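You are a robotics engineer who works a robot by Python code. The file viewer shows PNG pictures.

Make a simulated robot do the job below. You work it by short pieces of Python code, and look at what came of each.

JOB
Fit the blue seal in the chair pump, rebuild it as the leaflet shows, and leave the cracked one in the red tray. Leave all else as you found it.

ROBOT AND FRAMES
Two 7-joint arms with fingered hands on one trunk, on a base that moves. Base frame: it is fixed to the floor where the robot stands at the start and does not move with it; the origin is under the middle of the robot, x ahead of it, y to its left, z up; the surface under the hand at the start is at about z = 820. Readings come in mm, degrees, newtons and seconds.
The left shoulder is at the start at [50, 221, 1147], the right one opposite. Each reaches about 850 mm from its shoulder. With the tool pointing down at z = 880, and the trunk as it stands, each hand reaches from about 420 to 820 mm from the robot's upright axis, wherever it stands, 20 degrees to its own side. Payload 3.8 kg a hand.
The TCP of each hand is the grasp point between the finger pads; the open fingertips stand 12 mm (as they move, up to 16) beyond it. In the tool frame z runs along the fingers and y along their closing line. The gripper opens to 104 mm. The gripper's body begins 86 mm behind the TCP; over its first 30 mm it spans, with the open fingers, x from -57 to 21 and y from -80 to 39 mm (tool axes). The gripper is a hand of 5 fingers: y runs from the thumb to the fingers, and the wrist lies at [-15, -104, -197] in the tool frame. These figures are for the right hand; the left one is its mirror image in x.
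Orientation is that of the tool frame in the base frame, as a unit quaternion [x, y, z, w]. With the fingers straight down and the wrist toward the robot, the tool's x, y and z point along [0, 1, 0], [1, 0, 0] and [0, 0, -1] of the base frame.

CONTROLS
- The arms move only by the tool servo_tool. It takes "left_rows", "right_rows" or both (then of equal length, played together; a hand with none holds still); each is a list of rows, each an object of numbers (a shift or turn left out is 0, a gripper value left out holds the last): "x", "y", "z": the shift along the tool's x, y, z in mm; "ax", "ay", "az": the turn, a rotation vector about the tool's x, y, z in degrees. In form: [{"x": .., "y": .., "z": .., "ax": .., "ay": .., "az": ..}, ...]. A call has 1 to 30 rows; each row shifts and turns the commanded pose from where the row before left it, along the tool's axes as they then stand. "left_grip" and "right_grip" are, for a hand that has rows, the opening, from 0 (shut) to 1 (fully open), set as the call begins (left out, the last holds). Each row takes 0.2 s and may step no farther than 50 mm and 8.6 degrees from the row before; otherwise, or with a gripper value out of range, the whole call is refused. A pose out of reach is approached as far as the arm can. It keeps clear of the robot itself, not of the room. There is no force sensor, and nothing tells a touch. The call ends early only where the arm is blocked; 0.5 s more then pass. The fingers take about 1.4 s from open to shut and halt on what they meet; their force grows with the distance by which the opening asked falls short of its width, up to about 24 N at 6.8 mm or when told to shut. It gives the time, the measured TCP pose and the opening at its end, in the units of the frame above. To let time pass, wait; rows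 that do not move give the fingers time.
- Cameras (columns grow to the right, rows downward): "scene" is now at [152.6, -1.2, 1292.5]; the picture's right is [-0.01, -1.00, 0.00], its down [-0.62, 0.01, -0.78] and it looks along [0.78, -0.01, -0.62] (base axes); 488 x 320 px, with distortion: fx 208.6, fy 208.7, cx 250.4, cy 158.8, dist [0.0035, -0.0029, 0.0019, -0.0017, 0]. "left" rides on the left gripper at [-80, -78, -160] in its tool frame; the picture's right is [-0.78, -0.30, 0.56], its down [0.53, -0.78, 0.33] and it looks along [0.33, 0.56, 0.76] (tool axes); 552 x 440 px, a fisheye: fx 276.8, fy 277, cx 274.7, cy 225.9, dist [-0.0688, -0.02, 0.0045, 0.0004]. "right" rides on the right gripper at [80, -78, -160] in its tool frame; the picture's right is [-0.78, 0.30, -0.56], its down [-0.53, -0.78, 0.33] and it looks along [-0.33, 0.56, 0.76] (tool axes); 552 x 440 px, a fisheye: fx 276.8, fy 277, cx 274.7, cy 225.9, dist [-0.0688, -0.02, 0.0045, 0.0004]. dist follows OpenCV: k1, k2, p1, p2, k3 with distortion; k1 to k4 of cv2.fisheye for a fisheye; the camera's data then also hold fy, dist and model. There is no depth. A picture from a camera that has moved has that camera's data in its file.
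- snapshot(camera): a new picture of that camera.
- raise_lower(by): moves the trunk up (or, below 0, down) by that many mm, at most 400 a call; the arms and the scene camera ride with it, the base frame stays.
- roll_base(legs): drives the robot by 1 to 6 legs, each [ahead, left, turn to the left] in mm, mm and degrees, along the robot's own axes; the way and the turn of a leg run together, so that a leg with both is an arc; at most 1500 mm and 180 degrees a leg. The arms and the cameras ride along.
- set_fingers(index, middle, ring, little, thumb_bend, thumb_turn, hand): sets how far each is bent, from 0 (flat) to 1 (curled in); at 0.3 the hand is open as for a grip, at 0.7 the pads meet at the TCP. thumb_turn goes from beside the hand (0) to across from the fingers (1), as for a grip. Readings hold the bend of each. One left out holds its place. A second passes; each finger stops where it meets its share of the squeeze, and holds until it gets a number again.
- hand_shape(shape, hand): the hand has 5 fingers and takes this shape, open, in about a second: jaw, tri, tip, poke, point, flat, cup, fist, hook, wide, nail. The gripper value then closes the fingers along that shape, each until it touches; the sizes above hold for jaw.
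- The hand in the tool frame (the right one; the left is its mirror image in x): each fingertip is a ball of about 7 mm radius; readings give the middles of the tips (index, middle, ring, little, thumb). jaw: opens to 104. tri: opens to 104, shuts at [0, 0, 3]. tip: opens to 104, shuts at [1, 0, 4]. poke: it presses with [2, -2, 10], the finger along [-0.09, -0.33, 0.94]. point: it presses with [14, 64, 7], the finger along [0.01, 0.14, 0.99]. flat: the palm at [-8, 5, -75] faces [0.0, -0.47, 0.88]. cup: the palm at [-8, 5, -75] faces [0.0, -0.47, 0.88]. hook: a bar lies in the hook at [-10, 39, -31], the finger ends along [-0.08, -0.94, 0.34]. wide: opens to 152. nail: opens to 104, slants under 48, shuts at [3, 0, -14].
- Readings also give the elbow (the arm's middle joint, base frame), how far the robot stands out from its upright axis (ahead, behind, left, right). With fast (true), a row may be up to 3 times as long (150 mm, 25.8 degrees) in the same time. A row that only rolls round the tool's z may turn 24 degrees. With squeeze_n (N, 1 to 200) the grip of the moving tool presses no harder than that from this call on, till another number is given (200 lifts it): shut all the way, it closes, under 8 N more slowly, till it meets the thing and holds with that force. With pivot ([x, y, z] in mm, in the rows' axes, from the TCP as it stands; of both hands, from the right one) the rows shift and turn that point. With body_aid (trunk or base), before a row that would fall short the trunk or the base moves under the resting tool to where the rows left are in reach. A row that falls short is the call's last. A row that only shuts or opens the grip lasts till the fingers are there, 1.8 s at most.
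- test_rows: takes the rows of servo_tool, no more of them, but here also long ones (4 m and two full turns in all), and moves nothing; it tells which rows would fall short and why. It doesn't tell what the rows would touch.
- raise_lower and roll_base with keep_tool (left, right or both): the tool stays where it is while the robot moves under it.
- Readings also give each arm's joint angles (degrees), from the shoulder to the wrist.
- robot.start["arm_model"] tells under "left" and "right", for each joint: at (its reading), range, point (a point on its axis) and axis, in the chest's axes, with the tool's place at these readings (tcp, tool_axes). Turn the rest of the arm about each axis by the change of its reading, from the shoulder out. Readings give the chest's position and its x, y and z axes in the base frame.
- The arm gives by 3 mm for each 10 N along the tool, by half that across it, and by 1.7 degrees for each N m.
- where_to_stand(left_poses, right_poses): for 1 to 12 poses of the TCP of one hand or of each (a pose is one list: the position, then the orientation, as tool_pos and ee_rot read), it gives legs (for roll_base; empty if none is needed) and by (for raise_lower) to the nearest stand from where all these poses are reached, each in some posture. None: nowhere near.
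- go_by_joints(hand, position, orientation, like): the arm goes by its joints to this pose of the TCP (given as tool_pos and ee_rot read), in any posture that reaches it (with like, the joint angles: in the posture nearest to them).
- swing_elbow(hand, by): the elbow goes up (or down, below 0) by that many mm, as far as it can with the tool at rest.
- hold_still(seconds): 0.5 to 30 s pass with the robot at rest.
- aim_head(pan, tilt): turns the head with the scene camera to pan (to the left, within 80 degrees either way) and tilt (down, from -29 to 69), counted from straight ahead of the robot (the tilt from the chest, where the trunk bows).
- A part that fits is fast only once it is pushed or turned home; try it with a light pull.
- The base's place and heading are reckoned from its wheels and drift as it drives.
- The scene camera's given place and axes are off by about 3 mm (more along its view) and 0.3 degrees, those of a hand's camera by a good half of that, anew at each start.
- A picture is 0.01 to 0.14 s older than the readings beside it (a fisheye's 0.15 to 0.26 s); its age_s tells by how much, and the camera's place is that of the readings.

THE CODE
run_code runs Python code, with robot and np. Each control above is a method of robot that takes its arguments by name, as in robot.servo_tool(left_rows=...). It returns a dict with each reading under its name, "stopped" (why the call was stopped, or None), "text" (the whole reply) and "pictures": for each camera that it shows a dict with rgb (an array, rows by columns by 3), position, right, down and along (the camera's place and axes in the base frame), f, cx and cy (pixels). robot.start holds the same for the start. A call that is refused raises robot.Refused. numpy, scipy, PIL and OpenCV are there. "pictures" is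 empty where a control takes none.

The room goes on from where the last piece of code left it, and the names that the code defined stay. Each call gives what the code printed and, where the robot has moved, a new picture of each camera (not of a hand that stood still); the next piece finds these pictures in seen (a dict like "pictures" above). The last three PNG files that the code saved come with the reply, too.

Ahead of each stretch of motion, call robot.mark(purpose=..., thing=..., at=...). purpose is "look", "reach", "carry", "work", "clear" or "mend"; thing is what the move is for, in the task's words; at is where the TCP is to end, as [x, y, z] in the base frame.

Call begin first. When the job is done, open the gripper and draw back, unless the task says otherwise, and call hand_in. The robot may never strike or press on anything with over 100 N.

Request:
begin()

```text
The code runs in /workdir/runs/start0.
t: 0.0
left_tool_pos: [402.9, 215.7, 1065.6]
left_ee_rot: [0.707, 0.707, 0.0, 0.001]
left_gripper_width: 103.5
left_shape: jaw
left_bend: [0.3, 0.3, 0.3, 0.3, 0.3, 0.97]
left_fingertips: [[-6.2, 57.9, 3.1], [11.2, 59.0, 3.8], [27.6, 59.6, 0.2], [43.6, 56.8, -19.2], [0.8, -58.3, 1.9]]
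left_joint angles: [52.5, 51.6, -14.1, 139.1, 60.1, -115.0, 49.7]
left_elbow: [201.3, 445.2, 1034.7]
right_tool_pos: [477.2, -186.5, 1040.4]
right_ee_rot: [0.707, 0.707, 0.0, 0.0]
right_gripper_width: 103.7
right_shape: jaw
right_bend: [0.3, 0.3, 0.3, 0.3, 0.3, 0.97]
right_fingertips: [[4.8, 57.7, 2.8], [-10.0, 58.7, 4.0], [-27.6, 59.1, -0.2], [-42.6, 57.1, -19.3], [-0.5, -59.0, 1.3]]
right_joint angles: [53.2, 34.9, -20.7, 126.1, 39.7, -115.0, 39.1]
right_elbow: [244.9, -379.7, 992.5]
trunk travel left (down, up): [-225.0, 231.0]
robot x, y, heading: [1.4, -2.4, -0.0]
stands out: [553.0, 316.0, 524.0, 454.0]
chest position: [11.0, -0.1, 1152.2]
chest axes: [[0.99, 0.0, -0.1411], [0.0, 1.0, 0.0], [0.1411, 0.0, 0.99]]
head pan, tilt: [-0.8, 30.5]
at 0 s; pictures: scene, right, left
```

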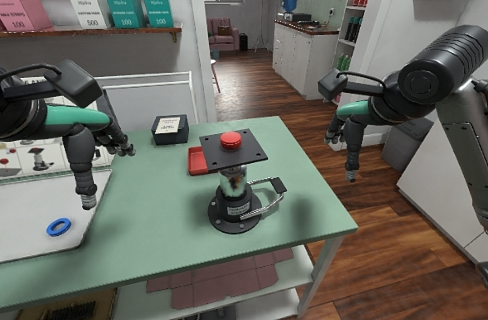

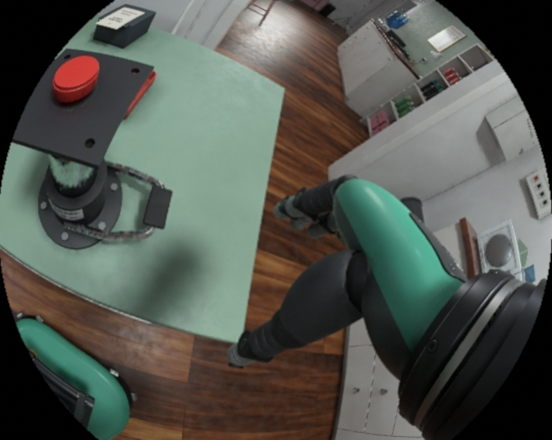

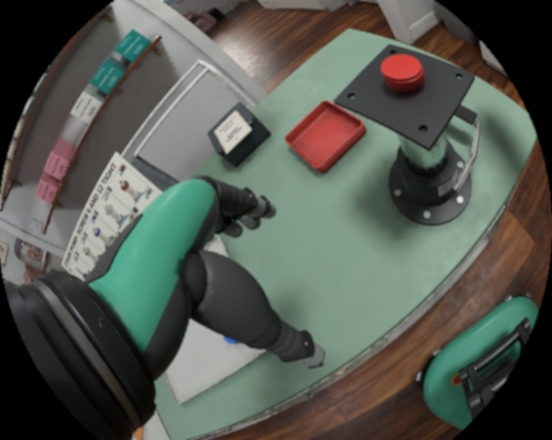

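```python
import cv2, numpy as np
from PIL import Image
print(robot.start.keys())
P=robot.start['pictures']
for k,v in P.items():
    print(k,{a:(b if a!='rgb' else b.shape) for a,b in v.items()})
def up(img,box=None,s=3,name='a.png'):
    if box is not None:
        x0,y0,x1,y1=box; img=img[y0:y1,x0:x1]
    im=cv2.resize(img,None,fx=s,fy=s,interpolation=cv2.INTER_CUBIC)
    Image.fromarray(im).save(name)
up(P['scene']['rgb'],None,3,'s.png')
up(P['left']['rgb'],(30,100,300,330),4,'l.png')
up(P['right']['rgb'],(0,0,220,270),4,'r.png')
print(robot.start['arm_model'])
```

```text
dict_keys(['stopped', 'text', 't', 'left_tool_pos', 'left_ee_rot', 'left_gripper_width', 'left_shape', 'left_bend', 'left_fingertips', 'left_joint angles', 'left_elbow', 'right_tool_pos', 'right_ee_rot', 'right_gripper_width', 'right_shape', 'right_bend', 'right_fingertips', 'right_joint angles', 'right_elbow', 'trunk travel left (down, up)', 'robot x, y, heading', 'stands out', 'chest position', 'chest axes', 'head pan, tilt', 'pictures', 'arm_model'])
scene {'position': array([ 1.5260e+02, -1.2000e+00,  1.2925e+03]), 'right': array([-0.0139, -0.9999,  0.002 ]), 'down': array([-0.6243,  0.0071, -0.7812]), 'along': array([ 0.7811, -0.0121, -0.6243]), 'f': 208.6, 'cx': 250.4, 'cy': 158.8, 'fy': 208.7, 'dist': array([ 0.0035, -0.0029,  0.0019, -0.0017,  0.    ]), 'model': 'radial', 'age_s': 0.113, 'rgb': (320, 488, 3)}
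right {'position': array([ 399.7, -104.9, 1200.2]), 'right': array([ 0.2964, -0.7756,  0.5574]), 'down': array([-0.7757, -0.5359, -0.3333]), 'along': array([ 0.5571, -0.3336, -0.7604]), 'f': 276.8, 'cx': 274.7, 'cy': 225.9, 'fy': 277.0, 'dist': array([-0.0688, -0.02  ,  0.0045,  0.0004]), 'model': 'fisheye', 'age_s': 0.223, 'rgb': (440, 552, 3)}
left {'position': array([ 325.8,  133.7, 1225.4]), 'right': array([-0.2962, -0.7763, -0.5563]), 'down': array([-0.7759,  0.5353, -0.3338]), 'along': array([ 0.5569,  0.3328, -0.7609]), 'f': 276.8, 'cx': 274.7, 'cy': 225.9, 'fy': 277.0, 'dist': array([-0.0688, -0.02  ,  0.0045,  0.0004]), 'model': 'fisheye', 'age_s': 0.188, 'rgb': (440, 552, 3)}
{'left': {'at': [52.48, 51.61, -14.08, 139.07, 60.05, -115.03, 49.7], 'range': [[-66.0, 170.0], [-23.0, 147.0], [-147.0, 147.0], [2.0, 144.0], [-164.0, 164.0], [-115.0, 115.0], [-172.0, 172.0]], 'point': [[39.7, 152.1, 0.2], [39.7, 221.1, 0.2], [82.9, 289.7, -32.9], [205.5, 445.5, -90.9], [243.6, 384.8, -8.7], [269.0, 230.6, 150.5], [308.0, 230.6, 111.7]], 'axis': [[0.0, -1.0, 0.0], [0.6089, 0.0, 0.7932], [-0.4926, -0.7838, 0.3781], [0.4549, -0.6024, -0.6559], [-0.1139, 0.6911, -0.7137], [-0.5382, -0.6467, -0.5404], [-0.7085, -0.0001, 0.7057]], 'slides': [False, False, False, False, False, False, False], 'tcp': [400.2, 215.6, -30.1], 'tool_axes': [[0.0, 1.0, 0.0], [0.99, 0.0, 0.1411], [0.1411, 0.0001, -0.99]]}, 'right': {'at': [53.2, 34.89, -20.74, 126.06, 39.75, -115.0, 39.08], 'range': [[-66.0, 170.0], [-23.0, 147.0], [-147.0, 147.0], [2.0, 144.0], [-164.0, 164.0], [-115.0, 115.0], [-172.0, 172.0]], 'point': [[39.7, -152.1, 0.2], [39.7, -221.1, 0.2], [97.3, -271.2, -42.8], [252.9, -379.6, -124.6], [301.9, -328.2, -41.8], [345.8, -200.8, 135.8], [384.8, -200.8, 97.0]], 'axis': [[0.0, -1.0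, 0.0], [-0.5988, 0.0, -0.8009], [0.657, -0.572, -0.4912], [-0.2164, -0.7671, 0.6039], [0.1971, 0.5715, 0.7966], [0.445, -0.7762, 0.4467], [0.7085, 0.0, -0.7057]], 'slides': [False, False, False, False, False, False, False], 'tcp': [477.1, -185.8, -44.7], 'tool_axes': [[0.0, 1.0, -0.0001], [0.99, 0.0, 0.1411], [0.1411, -0.0001, -0.99]]}}
at 0 s; pictures: s.png, l.png, r.png
```

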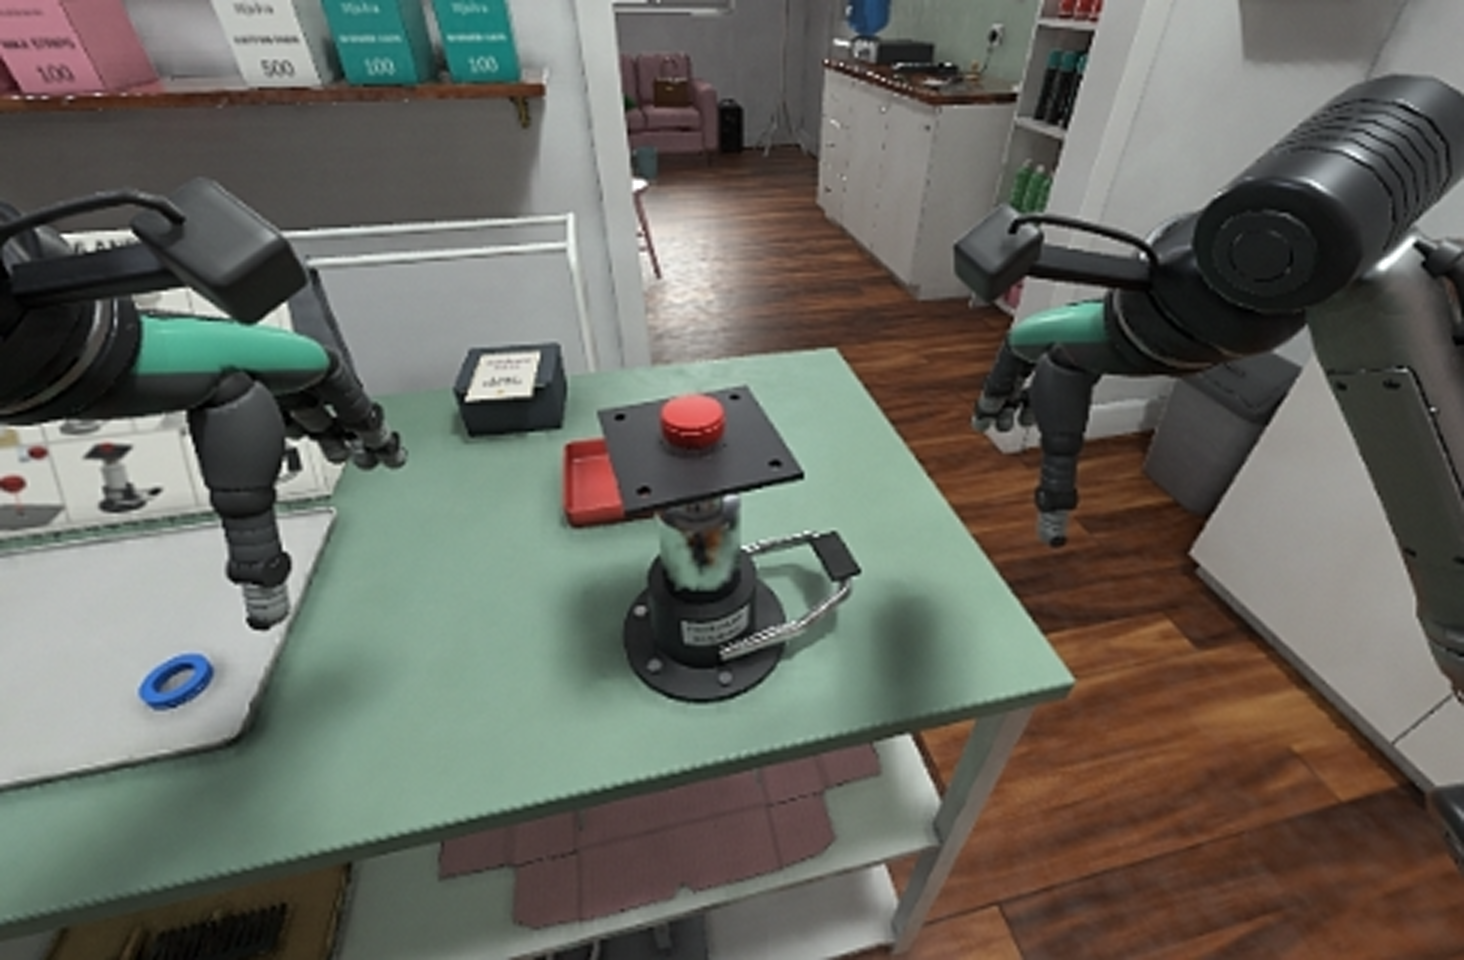

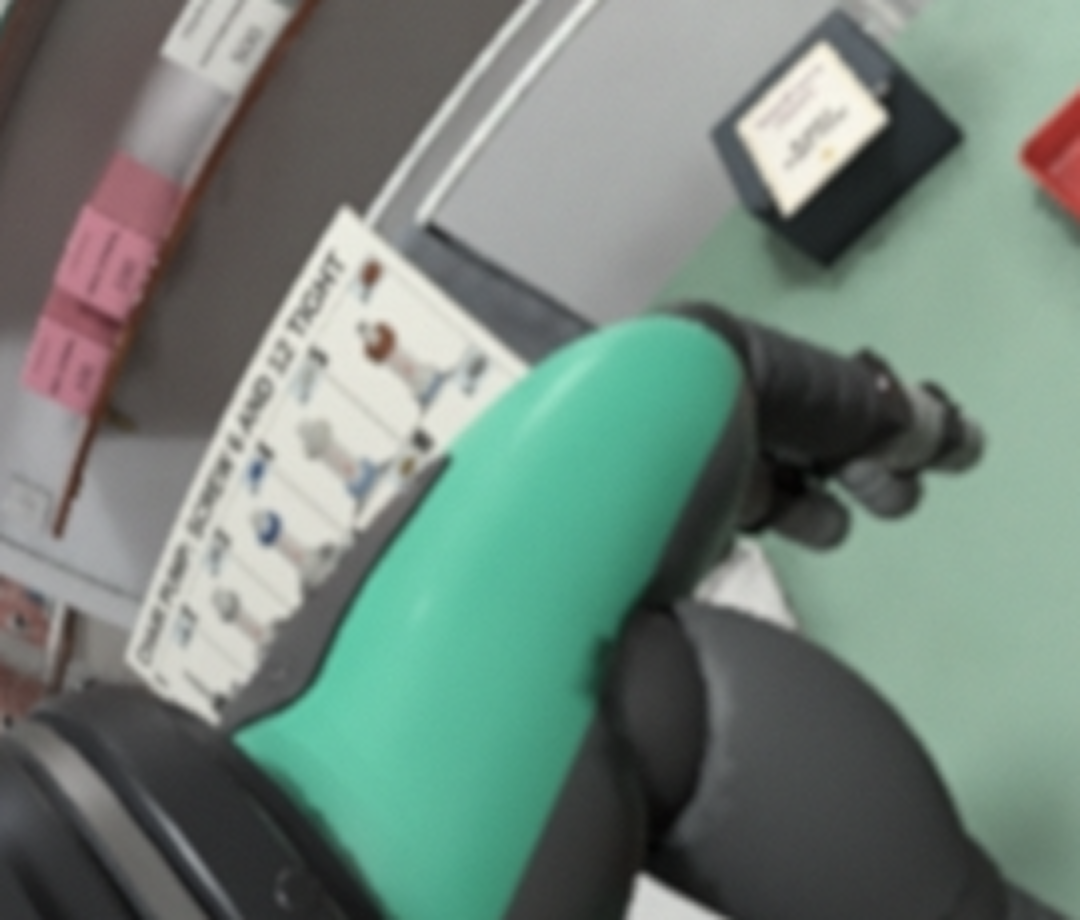

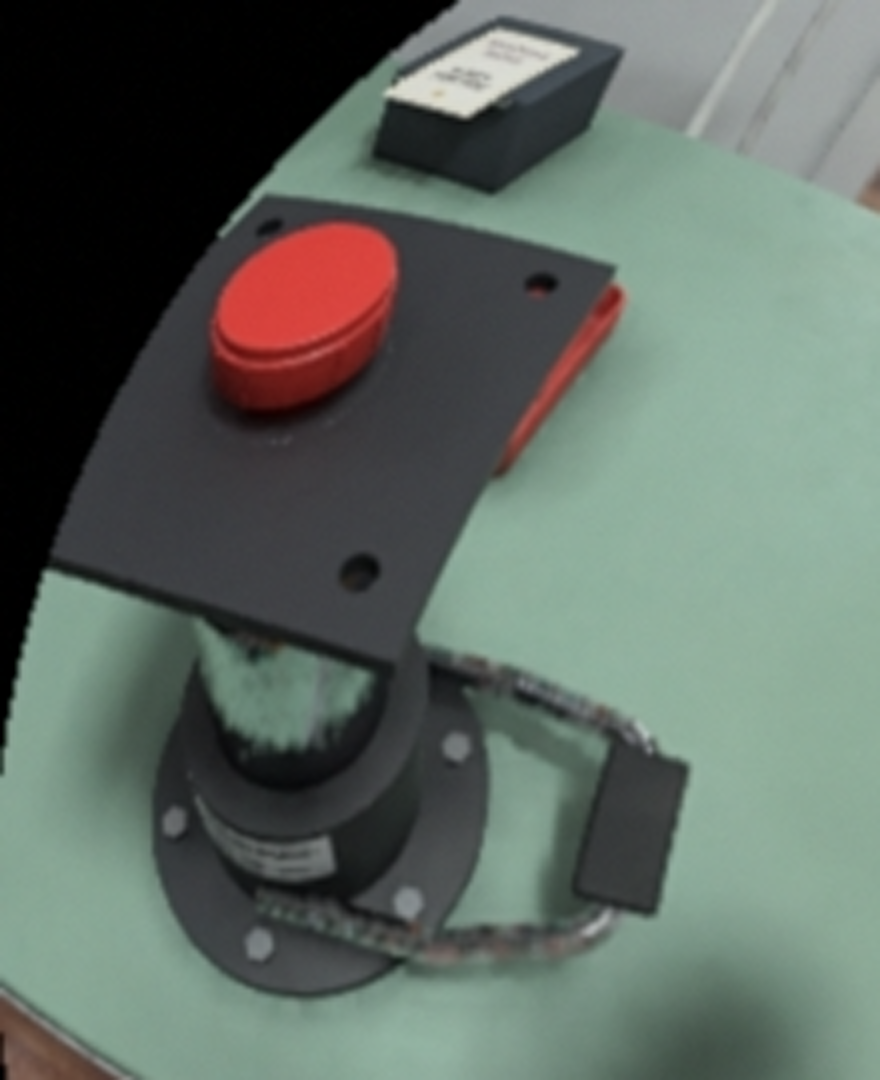

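```python
from scipy.spatial.transform import Rotation as Rot
from scipy.optimize import least_squares
np.set_printoptions(precision=1,suppress=True,linewidth=150)
def ray(c,u,v):
    K=np.array([[c['f'],0,c['cx']],[0,c.get('fy',c['f']),c['cy']],[0,0,1.]])
    p=np.array([[[u,v]]],float)
    if c['model']=='fisheye':
        xd=(u-c['cx'])/c['f']; yd=(v-c['cy'])/c['fy']; td=np.hypot(xd,yd); k=c['dist']; t=td
        for i in range(20):
            g=t*(1+k[0]*t**2+k[1]*t**4+k[2]*t**6+k[3]*t**8)-td
            dg=1+3*k[0]*t**2+5*k[1]*t**4+7*k[2]*t**6+9*k[3]*t**8
            t-=g/dg
        d=np.array([np.sin(t)*xd/max(td,1e-9),np.sin(t)*yd/max(td,1e-9),np.cos(t)])
    else:
        q=cv2.undistortPoints(p,K,np.array(c['dist']))[0,0]; d=np.array([q[0],q[1],1.])
    d=d[0]*c['right']+d[1]*c['down']+d[2]*c['along']
    return d/np.linalg.norm(d)
def proj(c,X):
    X=np.asarray(X,float); D=X-c['position']
    x=D@c['right']; y=D@c['down']; z=D@c['along']; k=c['dist']
    if c['model']=='fisheye':
        r=np.hypot(x,y); t=np.arctan2(r,z); td=t*(1+k[0]*t**2+k[1]*t**4+k[2]*t**6+k[3]*t**8)
        s=td/np.maximum(r,1e-9); u=x*s; v=y*s
    else:
        a=x/z;b=y/z;r2=a*a+b*b; g=1+k[0]*r2+k[1]*r2**2+k[4]*r2**3
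        u=a*g+2*k[2]*a*b+k[3]*(r2+2*a*a); v=b*g+k[2]*(r2+2*b*b)+2*k[3]*a*b
    return np.stack([u*c['f']+c['cx'],v*c['fy']+c['cy']],-1)
def onz(c,u,v,z):
    d=ray(c,u,v); return c['position']+d*(z-c['position'][2])/d[2]
def tri(*obs):
    A=np.zeros((3,3));b=np.zeros(3)
    for c,u,v in obs:
        d=ray(c,u,v); M=np.eye(3)-np.outer(d,d); A+=M; b+=M@c['position']
    X=np.linalg.solve(A,b)
    return X,[np.round(proj(c,X)-[u,v],1).tolist() for c,u,v in obs]
def view(c,target,half=100,n=800,upv=(0,0,1),name=None):
    # virtual pinhole view aimed at target, spanning +-half mm at the target
    t=np.asarray(target,float); a=t-c['position']; L=np.linalg.norm(a); a/=L
    r=np.cross(a,upv); r/=np.linalg.norm(r); d=np.cross(a,r)
    g=np.linspace(-half,half,n); U,V=np.meshgrid(g,g)
    X=t+U[...,None]*r+V[...,None]*d
    m=proj(c,X).astype(np.float32)
    im=cv2.remap(c['rgb'],m[...,0],m[...,1],cv2.INTER_CUBIC)
    if name: Image.fromarray(im).save(name)
    return im
def ortho(c,ctr,z,half=100,n=800,name=None):
    g=np.linspace(half,-half,n); Y,Xg=np.meshgrid(g,g)
    X=np.stack([ctr[0]+Xg,ctr[1]+Y,np.full_like(Xg,z)],-1)
    m=proj(c,X).astype(np.float32)
    im=cv2.remap(c['rgb'],m[...,0],m[...,1],cv2.INTER_CUBIC)
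    if name: Image.fromarray(im).save(name)
    return im
S0,R0,L0=P['scene'],P['right'],P['left']
print('cap top',tri((S0,230.7,137.2),(R0,76.3,72),(L0,401.5,68)))
print('seal',onz(S0,58.5,226,830))
print('table corner',tri((S0,357.5,227),(R0,240,340)), tri((S0,278.5,116),(R0,285,88),(L0,351,28)))
print('tray',tri((S0,189,172),(L0,322,170)))
print('leaflet top right',tri((S0,92,76),(L0,116,151)))
print('leaflet bottom right', onz(S0,111,165,822))
print('mat', onz(S0,111,170,822),onz(S0,80,246,822))
print('base',onz(S0,235,212,828))
```

```text
cap top (array([ 512.6,   31.1, 1061.7]), [[1.2, -0.1], [-1.6, 0.6], [-1.6, 0.2]])
seal [467.  476.5 830. ]
table corner (array([ 467.8, -290.9,  807.5]), [[0.2, -0.0], [-0.2, -0.1]]) (array([1027.8, -146.4,  849.5]), [[0.5, -0.8], [-1.3, 0.8], [-0.4, 0.1]])
tray (array([619.4, 173. , 873.7]), [[0.6, -0.8], [0.1, 1.7]])
leaflet top right (array([ 674.9,  372.1, 1134.3]), [[-0.4, -0.1], [0.4, -0.3]])
leaflet bottom right [713.3 473.1 822. ]
mat [687.1 459.9 822. ] [417.2 396.2 822. ]
base [504.3  34.5 828. ]
at 0 s; pictures: none, as the robot has not moved
```

```python
robot.mark(purpose="look",thing="leaflet",at=[403,216,1066])
r=robot.aim_head(pan=40,tilt=28)
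print(r['text'])
S1=robot.snapshot(camera='scene')['pictures']['scene']
up(S1['rgb'],None,3,'s.png')
```

```text
t: 1.5
left_tool_pos: [402.9, 215.7, 1065.6]
left_ee_rot: [0.707, 0.707, 0.0, 0.001]
left_gripper_width: 103.5
left_shape: jaw
left_bend: [0.3, 0.3, 0.3, 0.3, 0.3, 0.97]
left_fingertips: [[-6.2, 57.9, 3.1], [11.2, 59.0, 3.8], [27.6, 59.6, 0.2], [43.6, 56.8, -19.2], [0.8, -58.3, 1.9]]
left_joint angles: [52.5, 51.6, -14.1, 139.1, 60.1, -115.0, 49.7]
left_elbow: [201.3, 445.2, 1034.7]
right_tool_pos: [477.2, -186.5, 1040.4]
right_ee_rot: [0.707, 0.707, 0.0, 0.0]
right_gripper_width: 103.7
right_shape: jaw
right_bend: [0.3, 0.3, 0.3, 0.3, 0.3, 0.97]
right_fingertips: [[4.8, 57.7, 2.8], [-10.0, 58.7, 4.0], [-27.6, 59.1, -0.2], [-42.6, 57.1, -19.3], [-0.5, -59.0, 1.3]]
right_joint angles: [53.2, 34.9, -20.7, 126.1, 39.7, -115.0, 39.1]
right_elbow: [244.9, -379.7, 992.5]
trunk travel left (down, up): [-225.0, 231.0]
robot x, y, heading: [1.4, -2.4, -0.0]
stands out: [553.0, 316.0, 524.0, 454.0]
chest position: [11.0, -0.1, 1152.2]
chest axes: [[0.99, 0.0, -0.141], [0.0, 1.0, 0.0], [0.141, 0.0, 0.99]]
head pan, tilt: [40.0, 28.0]
at 1 s; pictures: scene, s.png
```

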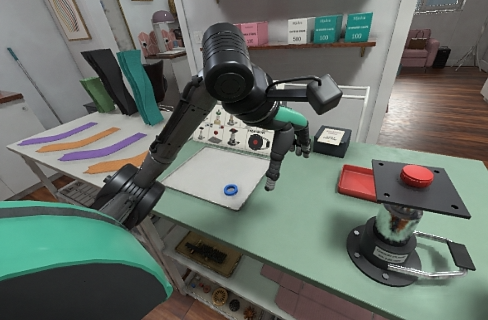

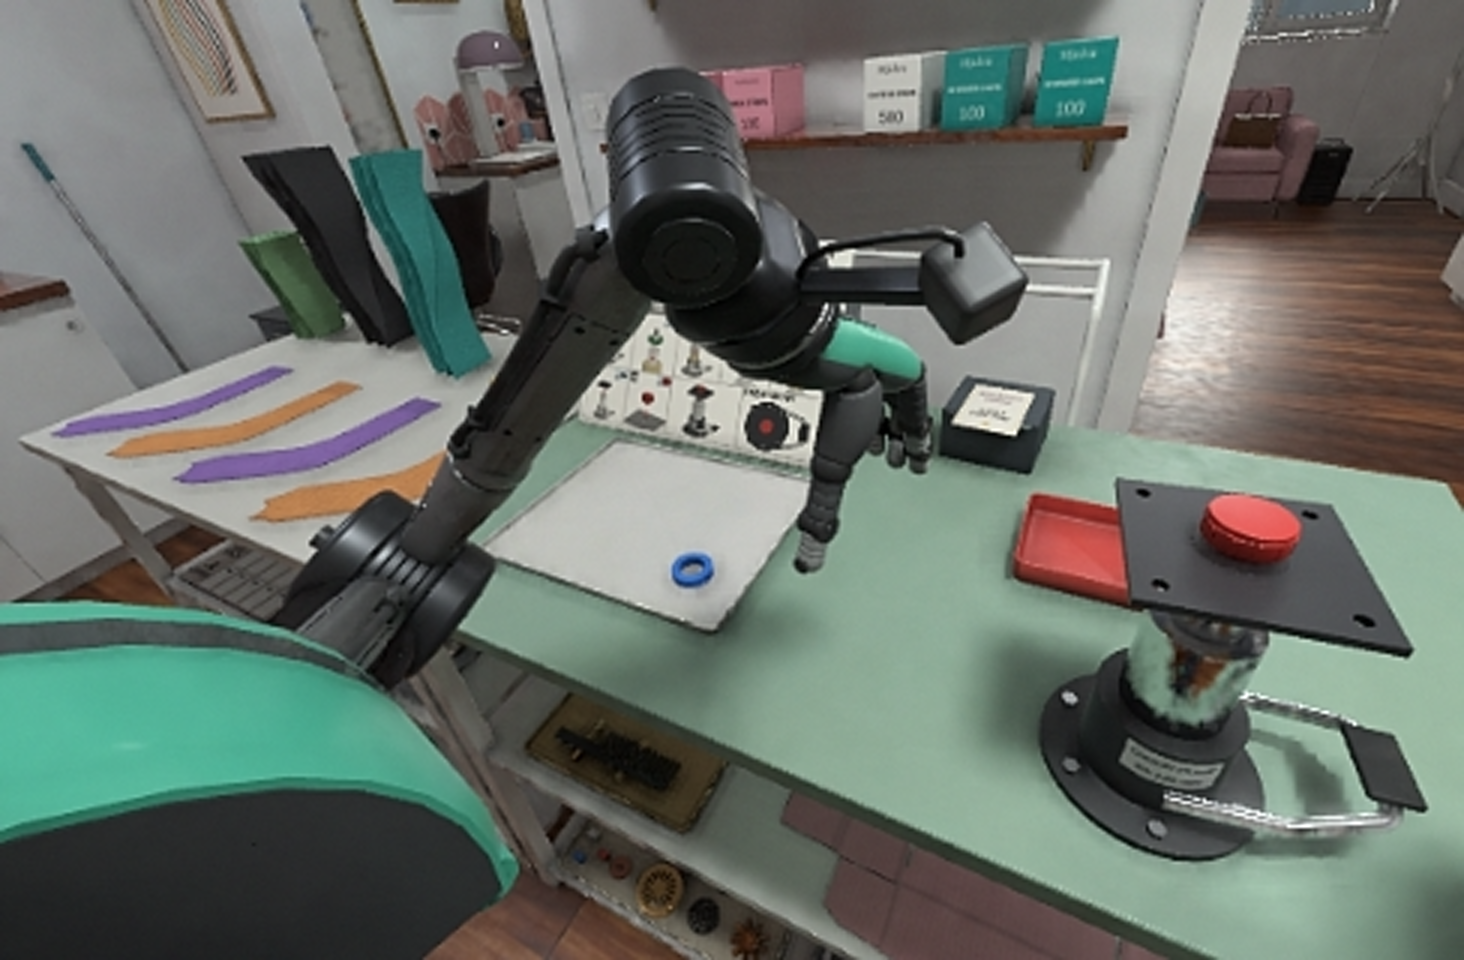

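```python
for nm,(u,v) in dict(matFL=(160,182),matFR=(240,211),matBL=(205,147),leafBL=(192,141),leafBm=(268,159),edge1=(153,210),edge2=(400,318),seal=(230.7,189.3)).items():
    print(nm,onz(S1,u,v,822))
print('edge S0',onz(S0,0,305,820),onz(S0,357,226,820),onz(S0,278.5,116,820))
print('seal',tri((S0,58.7,226.5),(S1,230.7,189.3)))
print('leaf top',[ (z,onz(L0,116,151,z),onz(L0,62,266,z)) for z in (1050,1070,1090,1110)])
print('stand top corner',tri((S0,104.5,89.5),(L0,137,156)))
print('red cap in panel12',tri((S0,37.5,150.3),(S1,233.3,130.3)))
def pose(r,h): return np.array(r[h+'_tool_pos'],float),Rot.from_quat(r[h+'_ee_rot'])
last=r
Rdown=Rot.from_matrix(np.array([[0,1,0],[1,0,0],[0,0,-1.]]).T)
def Rz(a): return Rot.from_euler('z',a,degrees=True)
def Ry(a): return Rot.from_euler('y',a,degrees=True)
def Rx(a): return Rot.from_euler('x',a,degrees=True)
# hand camera in tool frame
def camtool(c,p,R):
    Ri=R.inv(); return dict(position=Ri.apply(c['position']-p),right=Ri.apply(c['right']),down=Ri.apply(c['down']),along=Ri.apply(c['along']))
CT={'left':camtool(L0,*pose(robot.start,'left')),'right':camtool(R0,*pose(robot.start,'right'))}
print(CT)
def camat(h,p,R):
    c=dict(L0 if h=='left' else R0); t=CT[h]
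    c['position']=np.asarray(p)+R.apply(t['position'])
    for k in ('right','down','along'): c[k]=R.apply(t[k])
    return c
```

```text
matFL [347.9 733.8 822. ]
matFR [416.4 391.4 822. ]
matBL [609.  785.2 822. ]
leafBL [612.6 889.  822. ]
leafBm [684.5 480.9 822. ]
edge1 [259.4 623.4 822. ]
edge2 [398.3 -22.1 822. ]
seal [469.4 482.2 822. ]
edge S0 [299.6 478.1 820. ] [ 462.6 -282.9  820. ] [1077.5 -152.6  820. ]
seal (array([470.4, 483.1, 821.6]), [[0.0, 0.3], [0.1, -0.2]])
leaf top [(1050, array([1000.2,  595.8, 1050. ]), array([ 864.7, 1088.1, 1050. ])), (1070, array([ 923.3,  543.1, 1070. ]), array([ 803.2,  979.3, 1070. ])), (1090, array([ 846.4,  490.4, 1090. ]), array([ 741.8,  870.5, 1090. ])), (1110, array([ 769.5,  437.7, 1110. ]), array([ 680.3,  761.6, 1110. ]))]
stand top corner (array([ 873.4,  491.5, 1027.8]), [[0.1, 0.1], [-0.1, -0.1]])
red cap in panel12 (array([765.6, 747.1, 849.1]), [[0.0, 0.2], [0.0, -0.1]])
{'left': {'position': array([ -82.2,  -76.9, -159.8]), 'right': array([-0.8, -0.3,  0.6]), 'down': array([ 0.5, -0.8,  0.3]), 'along': array([0.3, 0.6, 0.8])}, 'right': {'position': array([  81.6,  -77.5, -159.8]), 'right': array([-0.8,  0.3, -0.6]), 'down': array([-0.5, -0.8,  0.3]), 'along': array([-0.3,  0.6,  0.8])}}
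at 1 s; pictures: none, as the robot has not moved
```

```python
from scipy.spatial.transform import Slerp
from matplotlib.path import Path as MP
```

```text
Traceback (most recent call last):
  File "code5", line 3, in <module>
    from matplotlib.path import Path as MP
ModuleNotFoundError: No module named 'matplotlib'
at 1 s; pictures: none, as the robot has not moved
```

```python
from scipy.spatial.transform import Slerp
AM=robot.start['arm_model']
def fk(h,q,r=None):
    r=r or last; m=AM[h]; T=np.eye(4); pts=[]
    for i in range(7):
        a=np.array(m['axis'][i]); a=a/np.linalg.norm(a); p=np.array(m['point'][i])
        pts.append((T@np.r_[p,1])[:3])
        Rm=Rot.from_rotvec(a*np.radians(q[i]-m['at'][i])).as_matrix(); Ti=np.eye(4); Ti[:3,:3]=Rm; Ti[:3,3]=p-Rm@p; T=T@Ti
    C=np.array(r['chest axes']).T; c=np.array(r['chest position'])
    pos=c+C@(T@np.r_[m['tcp'],1])[:3]; Rr=Rot.from_matrix(C@T[:3,:3]@np.array(m['tool_axes']).T)
    return pos,Rr,[c+C@p for p in pts]
def ik(h,p,R,q0=None,r=None,dz=0,margin=2):
    r=r or last; q0=np.array(q0 if q0 is not None else r[h+'_joint angles'],float); rg=np.array(AM[h]['range'])
    lo,hi=rg[:,0]+margin,rg[:,1]-margin; p=np.array(p,float)-[0,0,dz]
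    def f(q):
        pp,RR,_=fk(h,q,r); return np.r_[pp-p,(RR*R.inv()).as_rotvec()*300,(q-q0)*0.01]
    s=least_squares(f,np.clip(q0,lo+.01,hi-.01),bounds=(lo,hi)); e=f(s.x)
    return s.x,np.linalg.norm(e[:3]),np.degrees(np.linalg.norm(e[3:6])/300)
CMD={h:pose(last,h) for h in ('left','right')}
def rows_from(p,R,poses):
    out=[]
    for q,Q in poses:
        d=R.inv().apply(q-p); w=(R.inv()*Q).as_rotvec(degrees=True)
        out.append(dict(zip(('x','y','z','ax','ay','az'),[float(t) for t in np.r_[d,w]]))); p,R=q,Q
    return out
def path(p,R,wps,step=40,ang=7.5,blend=30,n=None,ease=True):
    # wps: list of (pos,Rot); corners rounded by blend mm, eased at both ends
    Ps=[np.array(p,float)]+[np.array(w[0],float) for w in wps]; Rs=[R]+[w[1] for w in wps]
    L=[max(np.linalg.norm(Ps[i+1]-Ps[i])/step,np.degrees((Rs[i].inv()*Rs[i+1]).magnitude())/ang,1e-3) for i in range(len(wps))]
    s=np.r_[0,np.cumsum(L)]; sl=Slerp(s,Rot.concatenate(Rs)); A=np.array(Ps)
    lin=lambda t:np.array([np.interp(t,s,A[:,k]) for k in range(3)])
    def pos(t):
        for i in range(1,len(Ps)-1):
            d0=np.linalg.norm(Ps[i]-Ps[i-1]); d1=np.linalg.norm(Ps[i+1]-Ps[i])
            b0=L[i-1]*min(.5,blend/max(d0,1e-6)); b1=L[i]*min(.5,blend/max(d1,1e-6))
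            if b0>0 and b1>0 and s[i]-b0<t<s[i]+b1:
                u=(t-s[i]+b0)/(b0+b1); return (1-u)**2*lin(s[i]-b0)+2*u*(1-u)*Ps[i]+u*u*lin(s[i]+b1)
        return lin(t)
    N=n or int(np.ceil(s[-1]+(1 if ease and s[-1]>1.5 else 0)))
    w=np.ones(N)
    if ease and N>2: w[0]=w[-1]=.5
    ts=np.minimum(np.cumsum(w)/w.sum()*s[-1],s[-1])
    return [(pos(t),sl(t)) for t in ts]
def brief(r,h):
    p,R=pose(r,h); print(h,'t',r['t'],'stop',r['stopped'],'pos',p,'err',p-CMD[h][0],'roterr',(R*CMD[h][1].inv()).as_rotvec(degrees=True),'w',r[h+'_gripper_width'],'q',r[h+'_joint angles'])
def run(h,poses,grip=None,quiet=False,**kw):
    global last
    for i in range(0,len(poses),30):
        part=poses[i:i+30]; a={h+'_rows':rows_from(*CMD[h],part)}
        if grip is not None: a[h+'_grip']=float(grip)
        last=robot.servo_tool(**a,**kw); CMD[h]=part[-1]
        if not quiet or last['stopped']: brief(last,h)
        if last['stopped']:
            print(last['text']); CMD[h]=pose(last,h); break
    return last
def go(h,wps,grip=None,step=40,ang=7.5,blend=30,n=None,**kw):
    return run(h,path(*CMD[h],wps,step,ang,blend,n),grip,**kw)
def test(h,wps):
    r=robot.test_rows(**{h+'_rows':rows_from(*CMD[h],[(np.array(a,float),b) for a,b in wps])}); print(r['text'])
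def snap(c): return robot.snapshot(camera=c)['pictures'][c]
mask=np.zeros((440,552),np.uint8); cv2.circle(mask,(275,226),268,1,-1)
cv2.fillPoly(mask,[np.array([(0,270),(45,272),(88,282),(110,270),(140,215),(175,185),(205,175),(275,200),(275,218),(240,238),(228,255),(325,350),(320,368),(275,355),(200,330),(160,375),(150,440),(0,440)])],0)
mask[0]=mask[-1]=0; mask[:,0]=mask[:,-1]=0
DT=cv2.distanceTransform(mask,cv2.DIST_L2,3)
BR,BL=np.array([692,478,825.]),np.array([612,889,825.]); UPV=np.array([105,20,265.])
LP=np.array([BR+(BL-BR)*a+UPV*b for a in np.linspace(0,1,7) for b in np.linspace(0,1,5)]); LC=LP.mean(0)
res=[]
for yaw in range(0,75,10):
  for pit in range(0,60,10):
    for rol in (-30,-15,0,15,30):
      R=Rz(yaw)*Ry(-pit)*Rx(rol)*Rdown
      for dist in (260,300,340):
        cp=LC+np.array([-.88,-.2,.43])*dist; p=cp-R.apply(CT['left']['position'])
        uv=proj(camat('left',p,R),LP).round().astype(int)
        if (uv<0).any() or (uv[:,0]>551).any() or (uv[:,1]>439).any(): continue
        m=DT[uv[:,1],uv[:,0]].min()
        if m>3: res.append((dist,yaw,pit,rol,float(m),p))
for x in res[:60]: print(x)
```

```text
at 1 s; pictures: none, as the robot has not moved
```

```python
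res=[]
for yaw in range(-20,85,10):
  for pit in range(-20,70,10):
    for rol in (-45,-30,-15,0,15,30,45):
      R=Rz(yaw)*Ry(-pit)*Rx(rol)*Rdown
      for dist in (300,340,380):
        cp=LC+np.array([-.88,-.2,.43])*dist; p=cp-R.apply(CT['left']['position'])
        uv=proj(camat('left',p,R),LP).round().astype(int)
        ok=(uv>=0).all(1)&(uv[:,0]<552)&(uv[:,1]<440); uv=np.clip(uv,0,[551,439])
        vis=(ok&(DT[uv[:,1],uv[:,0]]>1)).sum()
        if vis>=33: res.append((dist,yaw,pit,rol,int(vis),p,ik('left',p,R)))
for x in res[:60]: print(x)
```

```text
(380, -20, 10, 45, 33, array([ 508.7,  749.2, 1080.2]), (array([ 30.5,  64.8,  26. ,  70.2,  59.6, -60.9, -66.3]), np.float64(0.003954793708473681), np.float64(0.0008325827275573761)))
(340, -20, 20, 45, 33, array([ 549.3,  755.2, 1078.5]), (array([ 38. ,  63.8,  17.8,  62.2,  66.8, -49.8, -68.7]), np.float64(0.0054255843216124595), np.float64(0.0010316412509059143)))
(380, -20, 20, 45, 35, array([ 514.1,  747.2, 1095.7]), (array([ 30.5,  59.9,  32.8,  71.7,  60.8, -58.2, -67.3]), np.float64(0.0041372003827246), np.float64(0.0008772459807992858)))
(380, -20, 30, 45, 34, array([ 517. ,  746.2, 1111.8]), (array([ 31.4,  55.3,  38.4,  73. ,  63.1, -55.3, -68.7]), np.float64(0.004349698510667833), np.float64(0.0009354545059263155)))
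(340, -20, 40, 30, 33, array([ 571.1,  726. , 1078.6]), (array([ 47. ,  53.6,  29.6,  53.8,  75.8, -57. , -76.1]), np.float64(0.007109528120306545), np.float64(0.0010989840502100962)))
(380, -10, 30, 30, 34, array([ 509.8,  746.3, 1075.1]), (array([ 31. ,  56.2,  37.6,  69.5,  62.3, -59. , -58.1]), np.float64(0.004164766182855734), np.float64(0.0008224147921898175)))
(340, -10, 40, 30, 33, array([ 551.1,  753.2, 1078.6]), (array([ 38.1,  54.4,  32.3,  61.1,  70.1, -48.7, -65.1]), np.float64(0.005821735253683201), np.float64(0.0010684517383182238)))
(380, -10, 40, 30, 34, array([ 515.9,  745.2, 1095.8]), (array([ 32.6,  51.7,  42.4,  70.8,  65.2, -55.5, -61.2]), np.float64(0.004425069481982439), np.float64(0.0008990986738714873)))
(380, 0, 40, 15, 33, array([ 514.5,  738.3, 1068.4]), (array([ 32.3,  51.3,  42.8,  68.5,  65.3, -58.2, -52.6]), np.float64(0.004305076781298673), np.float64(0.000821026913695115)))
(380, 0, 50, 15, 33, array([ 521.4,  738.3, 1094.3]), (array([ 35.3,  47.1,  46.7,  69.3,  69. , -55. , -58.1]), np.float64(0.004642306486300477), np.float64(0.00091330665355628)))
(380, 10, 50, 0, 33, array([ 525. ,  728.3, 1077.1]), (array([ 35.7,  45.9,  47.4,  67.5,  70. , -56.8, -51.9]), np.float64(0.004595116176851438), np.float64(0.000864719853659436)))
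(380, 20, 20, 0, 33, array([461.2, 738.2, 997. ]), (array([ 22.2,  54.3,  43.2,  72.1,  52.4, -68.4, -24.8]), np.float64(0.0031031550511765147), np.float64(0.0005376835426818574)))
(340, 20, 30, 0, 34, array([ 514.8,  752.9, 1003.8]), (array([ 27.4,  56. ,  33.9,  63.7,  59.8, -52.7, -29. ]), np.float64(0.00402366819360619), np.float64(0.0007292270371361581)))
(380, 20, 30, 0, 34, array([ 479.6,  744.9, 1021. ]), (array([ 23.5,  51.5,  45.3,  73.1,  54.7, -61.1, -28.7]), np.float64(0.003327469835721511), np.float64(0.0006188414241170174)))
(380, 20, 40, 0, 33, array([ 493.8,  750. , 1047.9]), (array([ 25.5,  48.7,  47.2,  73.8,  58.3, -54.3, -34.2]), np.float64(0.0036525597793165996), np.float64(0.0007289203153447502)))
(380, 20, 50, 0, 33, array([ 503.4,  753.5, 1077.1]), (array([ 28.6,  45.5,  49.3,  74. ,  63.2, -48.8, -42. ]), np.float64(0.004113237479582282), np.float64(0.0008711084016973463)))
(380, 30, 0, -45, 33, array([464.1, 608.4, 949.8]), (array([ 23.4,  42.7,  48.8,  73.8,  64.2, -87.5,   3.5]), np.float64(0.002474645659836137), np.float64(0.00037599348168130615)))
(380, 30, 20, -15, 33, array([465.6, 716.6, 982.2]), (array([ 21.5,  49.3,  47. ,  74.2,  53.5, -69.2, -14.8]), np.float64(0.002908697289245242), np.float64(0.0004925159947714846)))
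(380, 30, 30, -15, 33, array([ 484.8,  727.7, 1007.2]), (array([ 23.4,  47.5,  47.9,  74. ,  56.3, -61.5, -20.5]), np.float64(0.0031807610696222045), np.float64(0.0005812236194934622)))
(380, 40, 10, -30, 33, array([457.6, 679.5, 957.5]), (array([ 19.5,  44.3,  50.1,  78.4,  52.7, -75.5,   1.3]), np.float64(0.0024539623677088313), np.float64(0.00039035255454147416)))
(380, 40, 30, -15, 33, array([ 463.9,  745.9, 1007.2]), (array([ 18.4,  45.8,  50.4,  80.2,  47.1, -58. ,  -9.1]), np.float64(0.0027662444757779983), np.float64(0.0005190692335491031)))
(380, 50, 0, -45, 35, array([461.5, 641.1, 949.8]), (array([ 18.6,  37.1,  53. ,  85. ,  51.8, -78.5,  19.6]), np.float64(0.0019758676476722995), np.float64(0.00030784789340029947)))
(380, 50, 10, -45, 33, array([479.9, 663. , 965.7]), (array([ 20.2,  37.5,  52.5,  82.5,  53.6, -70. ,  11.9]), np.float64(0.0022130175185054537), np.float64(0.00037443786712055795)))
(380, 50, 10, -30, 33, array([445.5, 693.8, 957.5]), (array([ 16.4,  41.7,  52.2,  84.3,  45.1, -72.9,  11. ]), np.float64(0.002180471835877225), np.float64(0.0003450802005538909)))
(380, 50, 20, -30, 33, array([462.6, 714.3, 978.5]), (array([ 17.7,  41.5,  52. ,  82.9,  46.4, -63.7,   5.1]), np.float64(0.002376388352607392), np.float64(0.00041609964097664515)))
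(380, 50, 30, -30, 34, array([ 477.2,  731.7, 1003.9]), (array([ 19.2,  41.3,  51.8,  81.4,  49.2, -54.8,  -1.9]), np.float64(0.0026629056823476967), np.float64(0.0005138338538775782)))
(380, 50, 40, -30, 33, array([ 488.8,  745.4, 1032.8]), (array([ 21.3,  41. ,  51.7,  79.8,  53.8, -46.7, -10.8]), np.float64(0.003102290848470903), np.float64(0.000656243850026535)))
(340, 60, 0, -45, 33, array([491.2, 664.7, 932.6]), (array([ 17.9,  38.6,  46.7,  81.9,  46. , -67.4,  30.1]), np.float64(0.0018965985147981234), np.float64(0.00030164126354344505)))
(380, 60, 0, -45, 35, array([456. , 656.7, 949.8]), (array([ 16.6,  34.6,  53.9,  90. ,  44.2, -74.9,  28.7]), np.float64(0.0017787820833329309), np.float64(0.0002807150087333869)))
(340, 60, 10, -45, 33, array([505.5, 689.4, 948.5]), (array([ 18.9,  39.5,  45.9,  79.2,  47.3, -58. ,  23. ]), np.float64(0.0021685969979312026), np.float64(0.0003721063143435985)))
(380, 60, 10, -45, 34, array([470.3, 681.4, 965.7]), (array([ 17.6,  35.3,  53.4,  87.6,  45.3, -65.8,  21.6]), np.float64(0.0019742749792233893), np.float64(0.00034080137189799526)))
(380, 60, 20, -45, 34, array([483. , 703.3, 986.4]), (array([ 19. ,  36. ,  52.9,  85. ,  47.6, -57. ,  13.5]), np.float64(0.002243793824174553), np.float64(0.0004218062549000203)))
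(380, 70, 0, -45, 33, array([447.9, 671. , 949.8]), (array([ 15. ,  32.3,  54. ,  94.6,  35.6, -72.4,  38.4]), np.float64(0.0016127708599091193), np.float64(0.00026611648060505125)))
(380, 70, 20, -45, 33, array([466.4, 721.6, 986.4]), (array([ 16.3,  34.1,  53.4,  89.8,  36.4, -53.7,  25.3]), np.float64(0.0019642659977025904), np.float64(0.00038036399429792827)))
at 1 s; pictures: none, as the robot has not moved
```

```python
R=Rz(20)*Ry(-30)*Rdown; p=[505,745,1010]
robot.mark(purpose="look",thing="leaflet",at=p)
go('left',[(p,R)],step=48)
L1=snap('left'); S2=snap('scene')
view(L1,LC,260,1400,name='l.png')
up(S2['rgb'],None,3,'s.png')
```

```text
left t 4.6 stop None pos [ 505.5  744.5 1008.8] err [ 0.5 -0.5 -1.2] roterr [0.3 0.2 0.1] w 103.5 q [22.1, 56.0, 36.9, 68.7, 59.8, -53.6, -26.0]
at 5 s; pictures: scene, left, l.png, s.png
```

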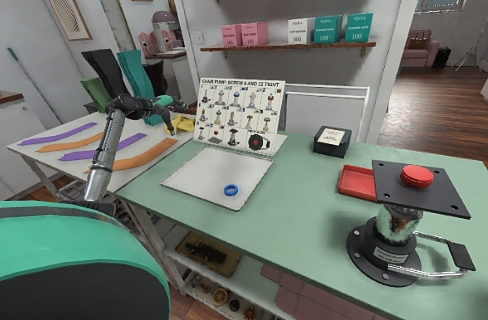

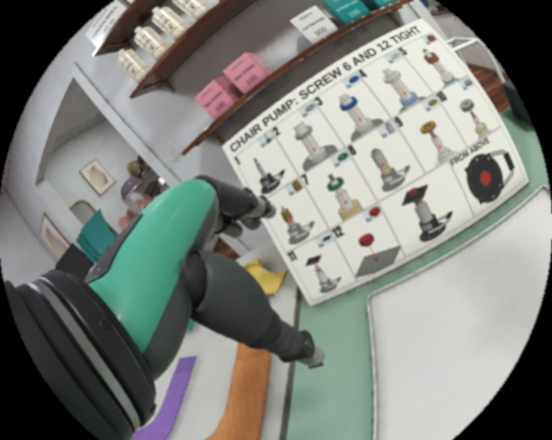

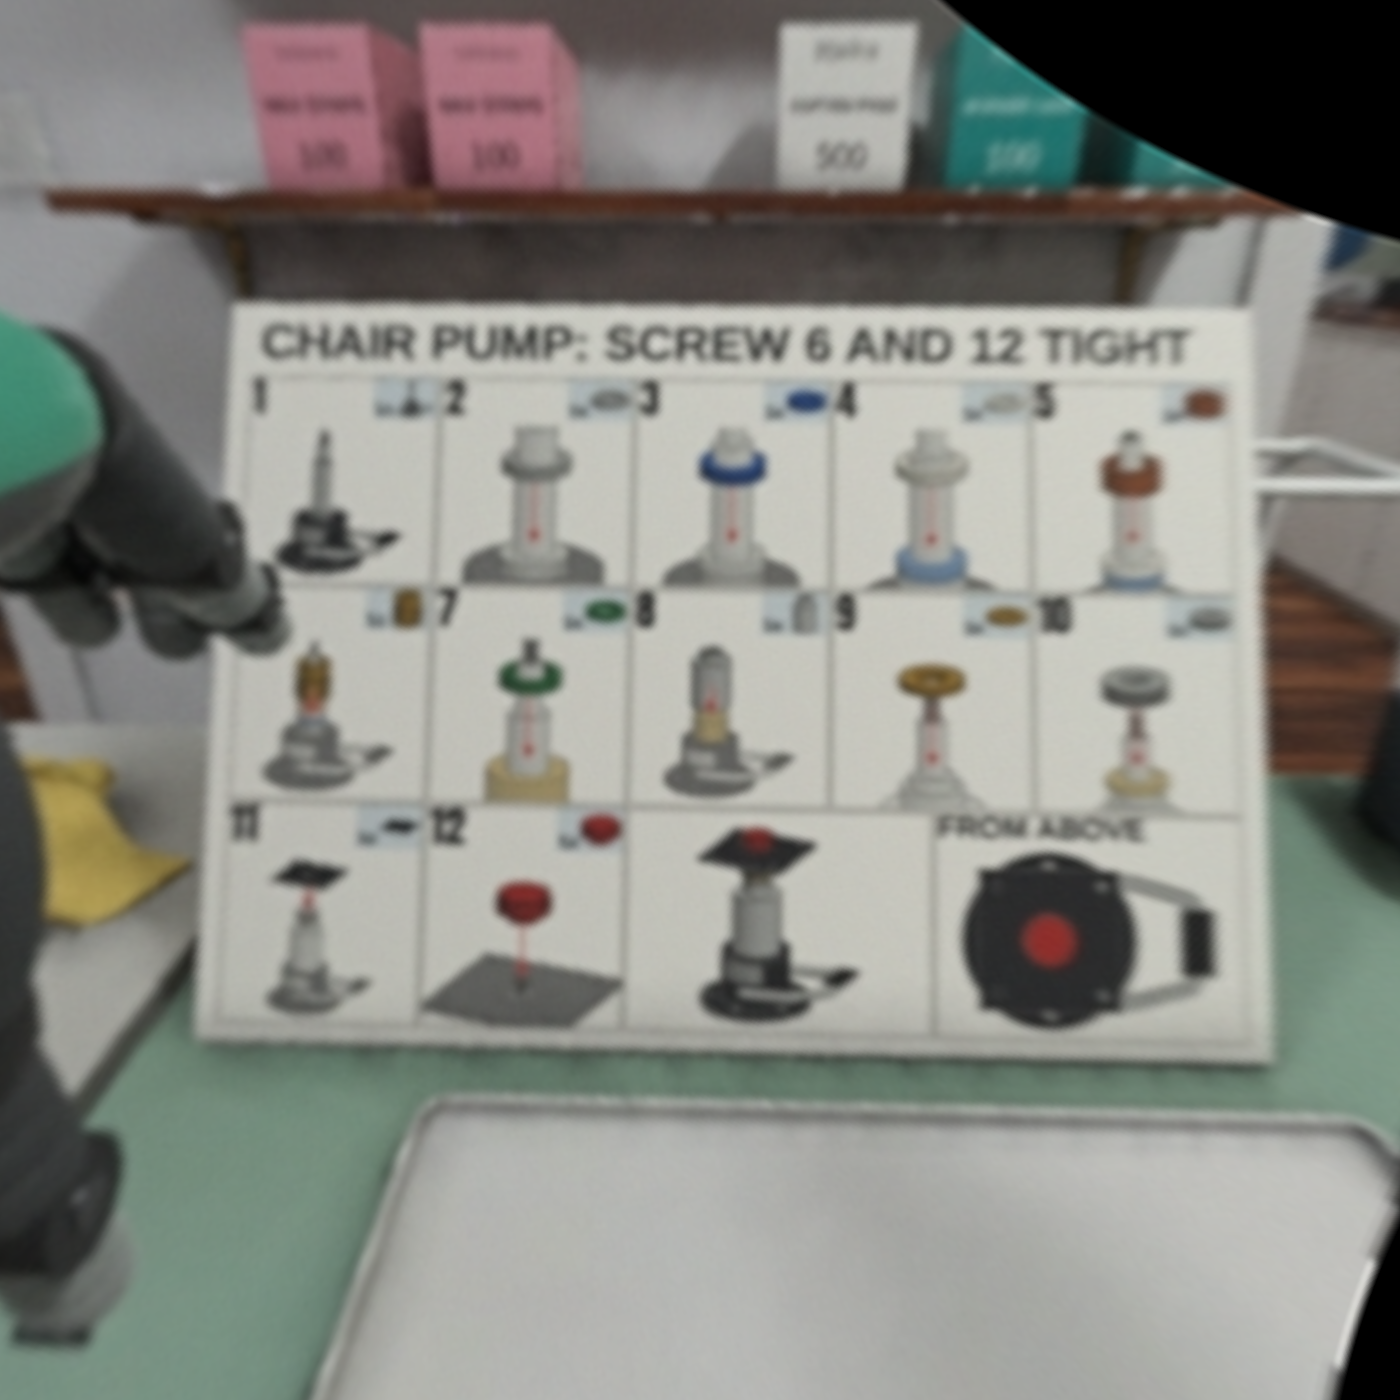

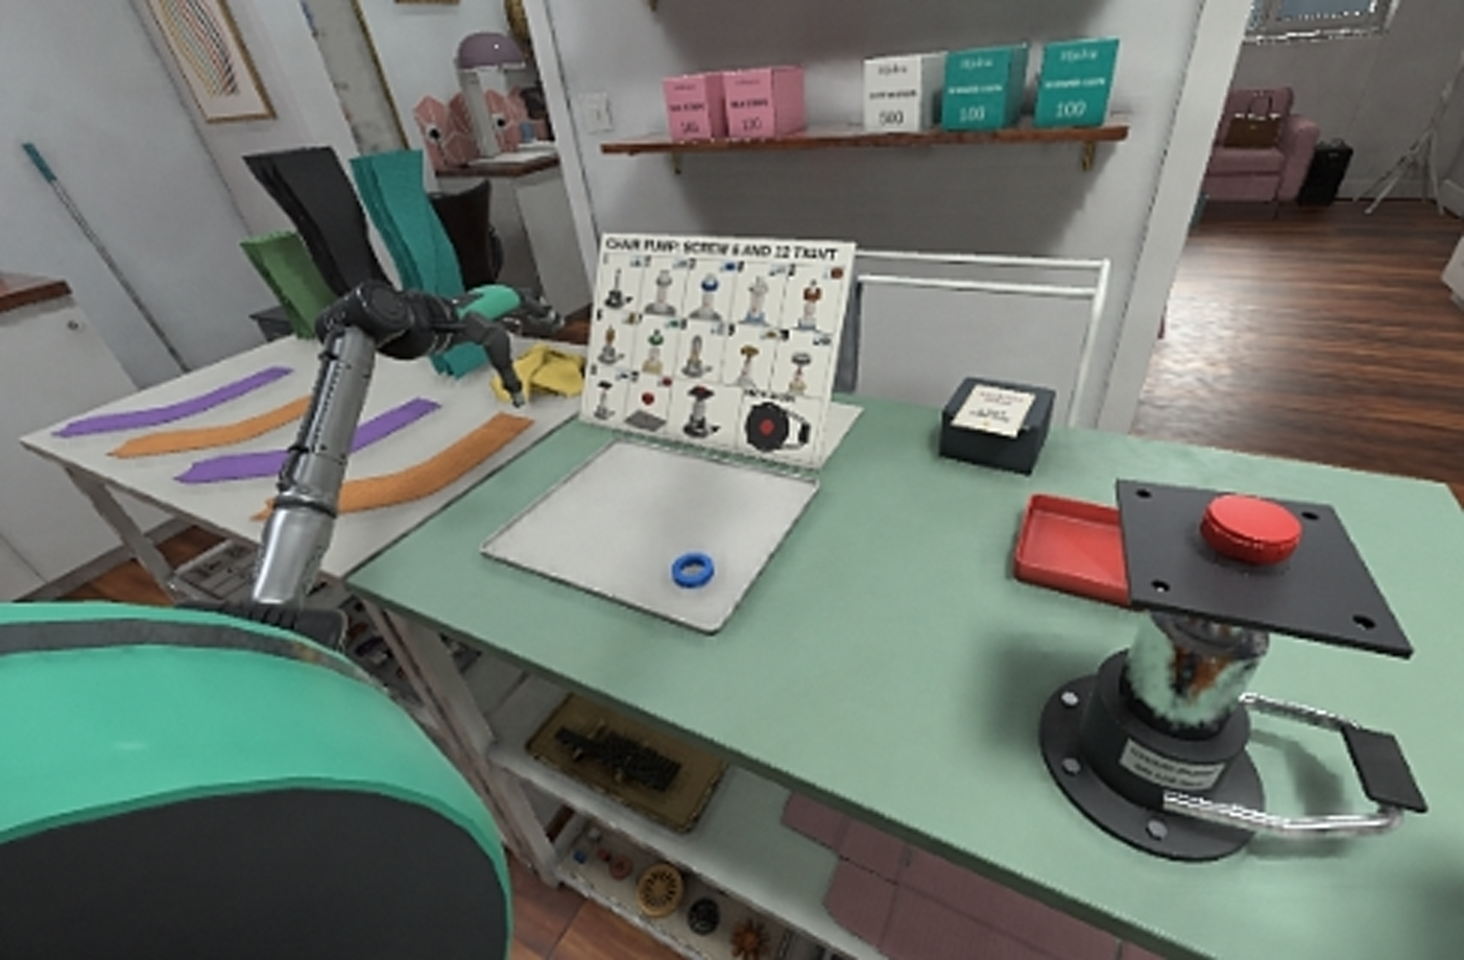

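```python
def avg(c,n=6):
    ps=[snap(c) for i in range(n)]; o=dict(ps[-1]); o['rgb']=np.mean([q['rgb'].astype(np.float32) for q in ps],0).round().astype(np.uint8); return o
L1=avg('left',8)
def sharp(im,s=2,a=1.2):
    f=im.astype(np.float32); return np.clip(f+a*(f-cv2.GaussianBlur(f,(0,0),s)),0,255).astype(np.uint8)
c=dict(L1); c['rgb']=sharp(L1['rgb'],1.2,1.5)
im=view(c,LC,260,2800)
Image.fromarray(im[740:1640,440:1700]).save('a.png')
Image.fromarray(im[740:1640,1600:2560]).save('b.png')
Image.fromarray(im[1580:2140,400:2560]).save('c.png')
```

```text
at 5 s; pictures: a.png, b.png
```

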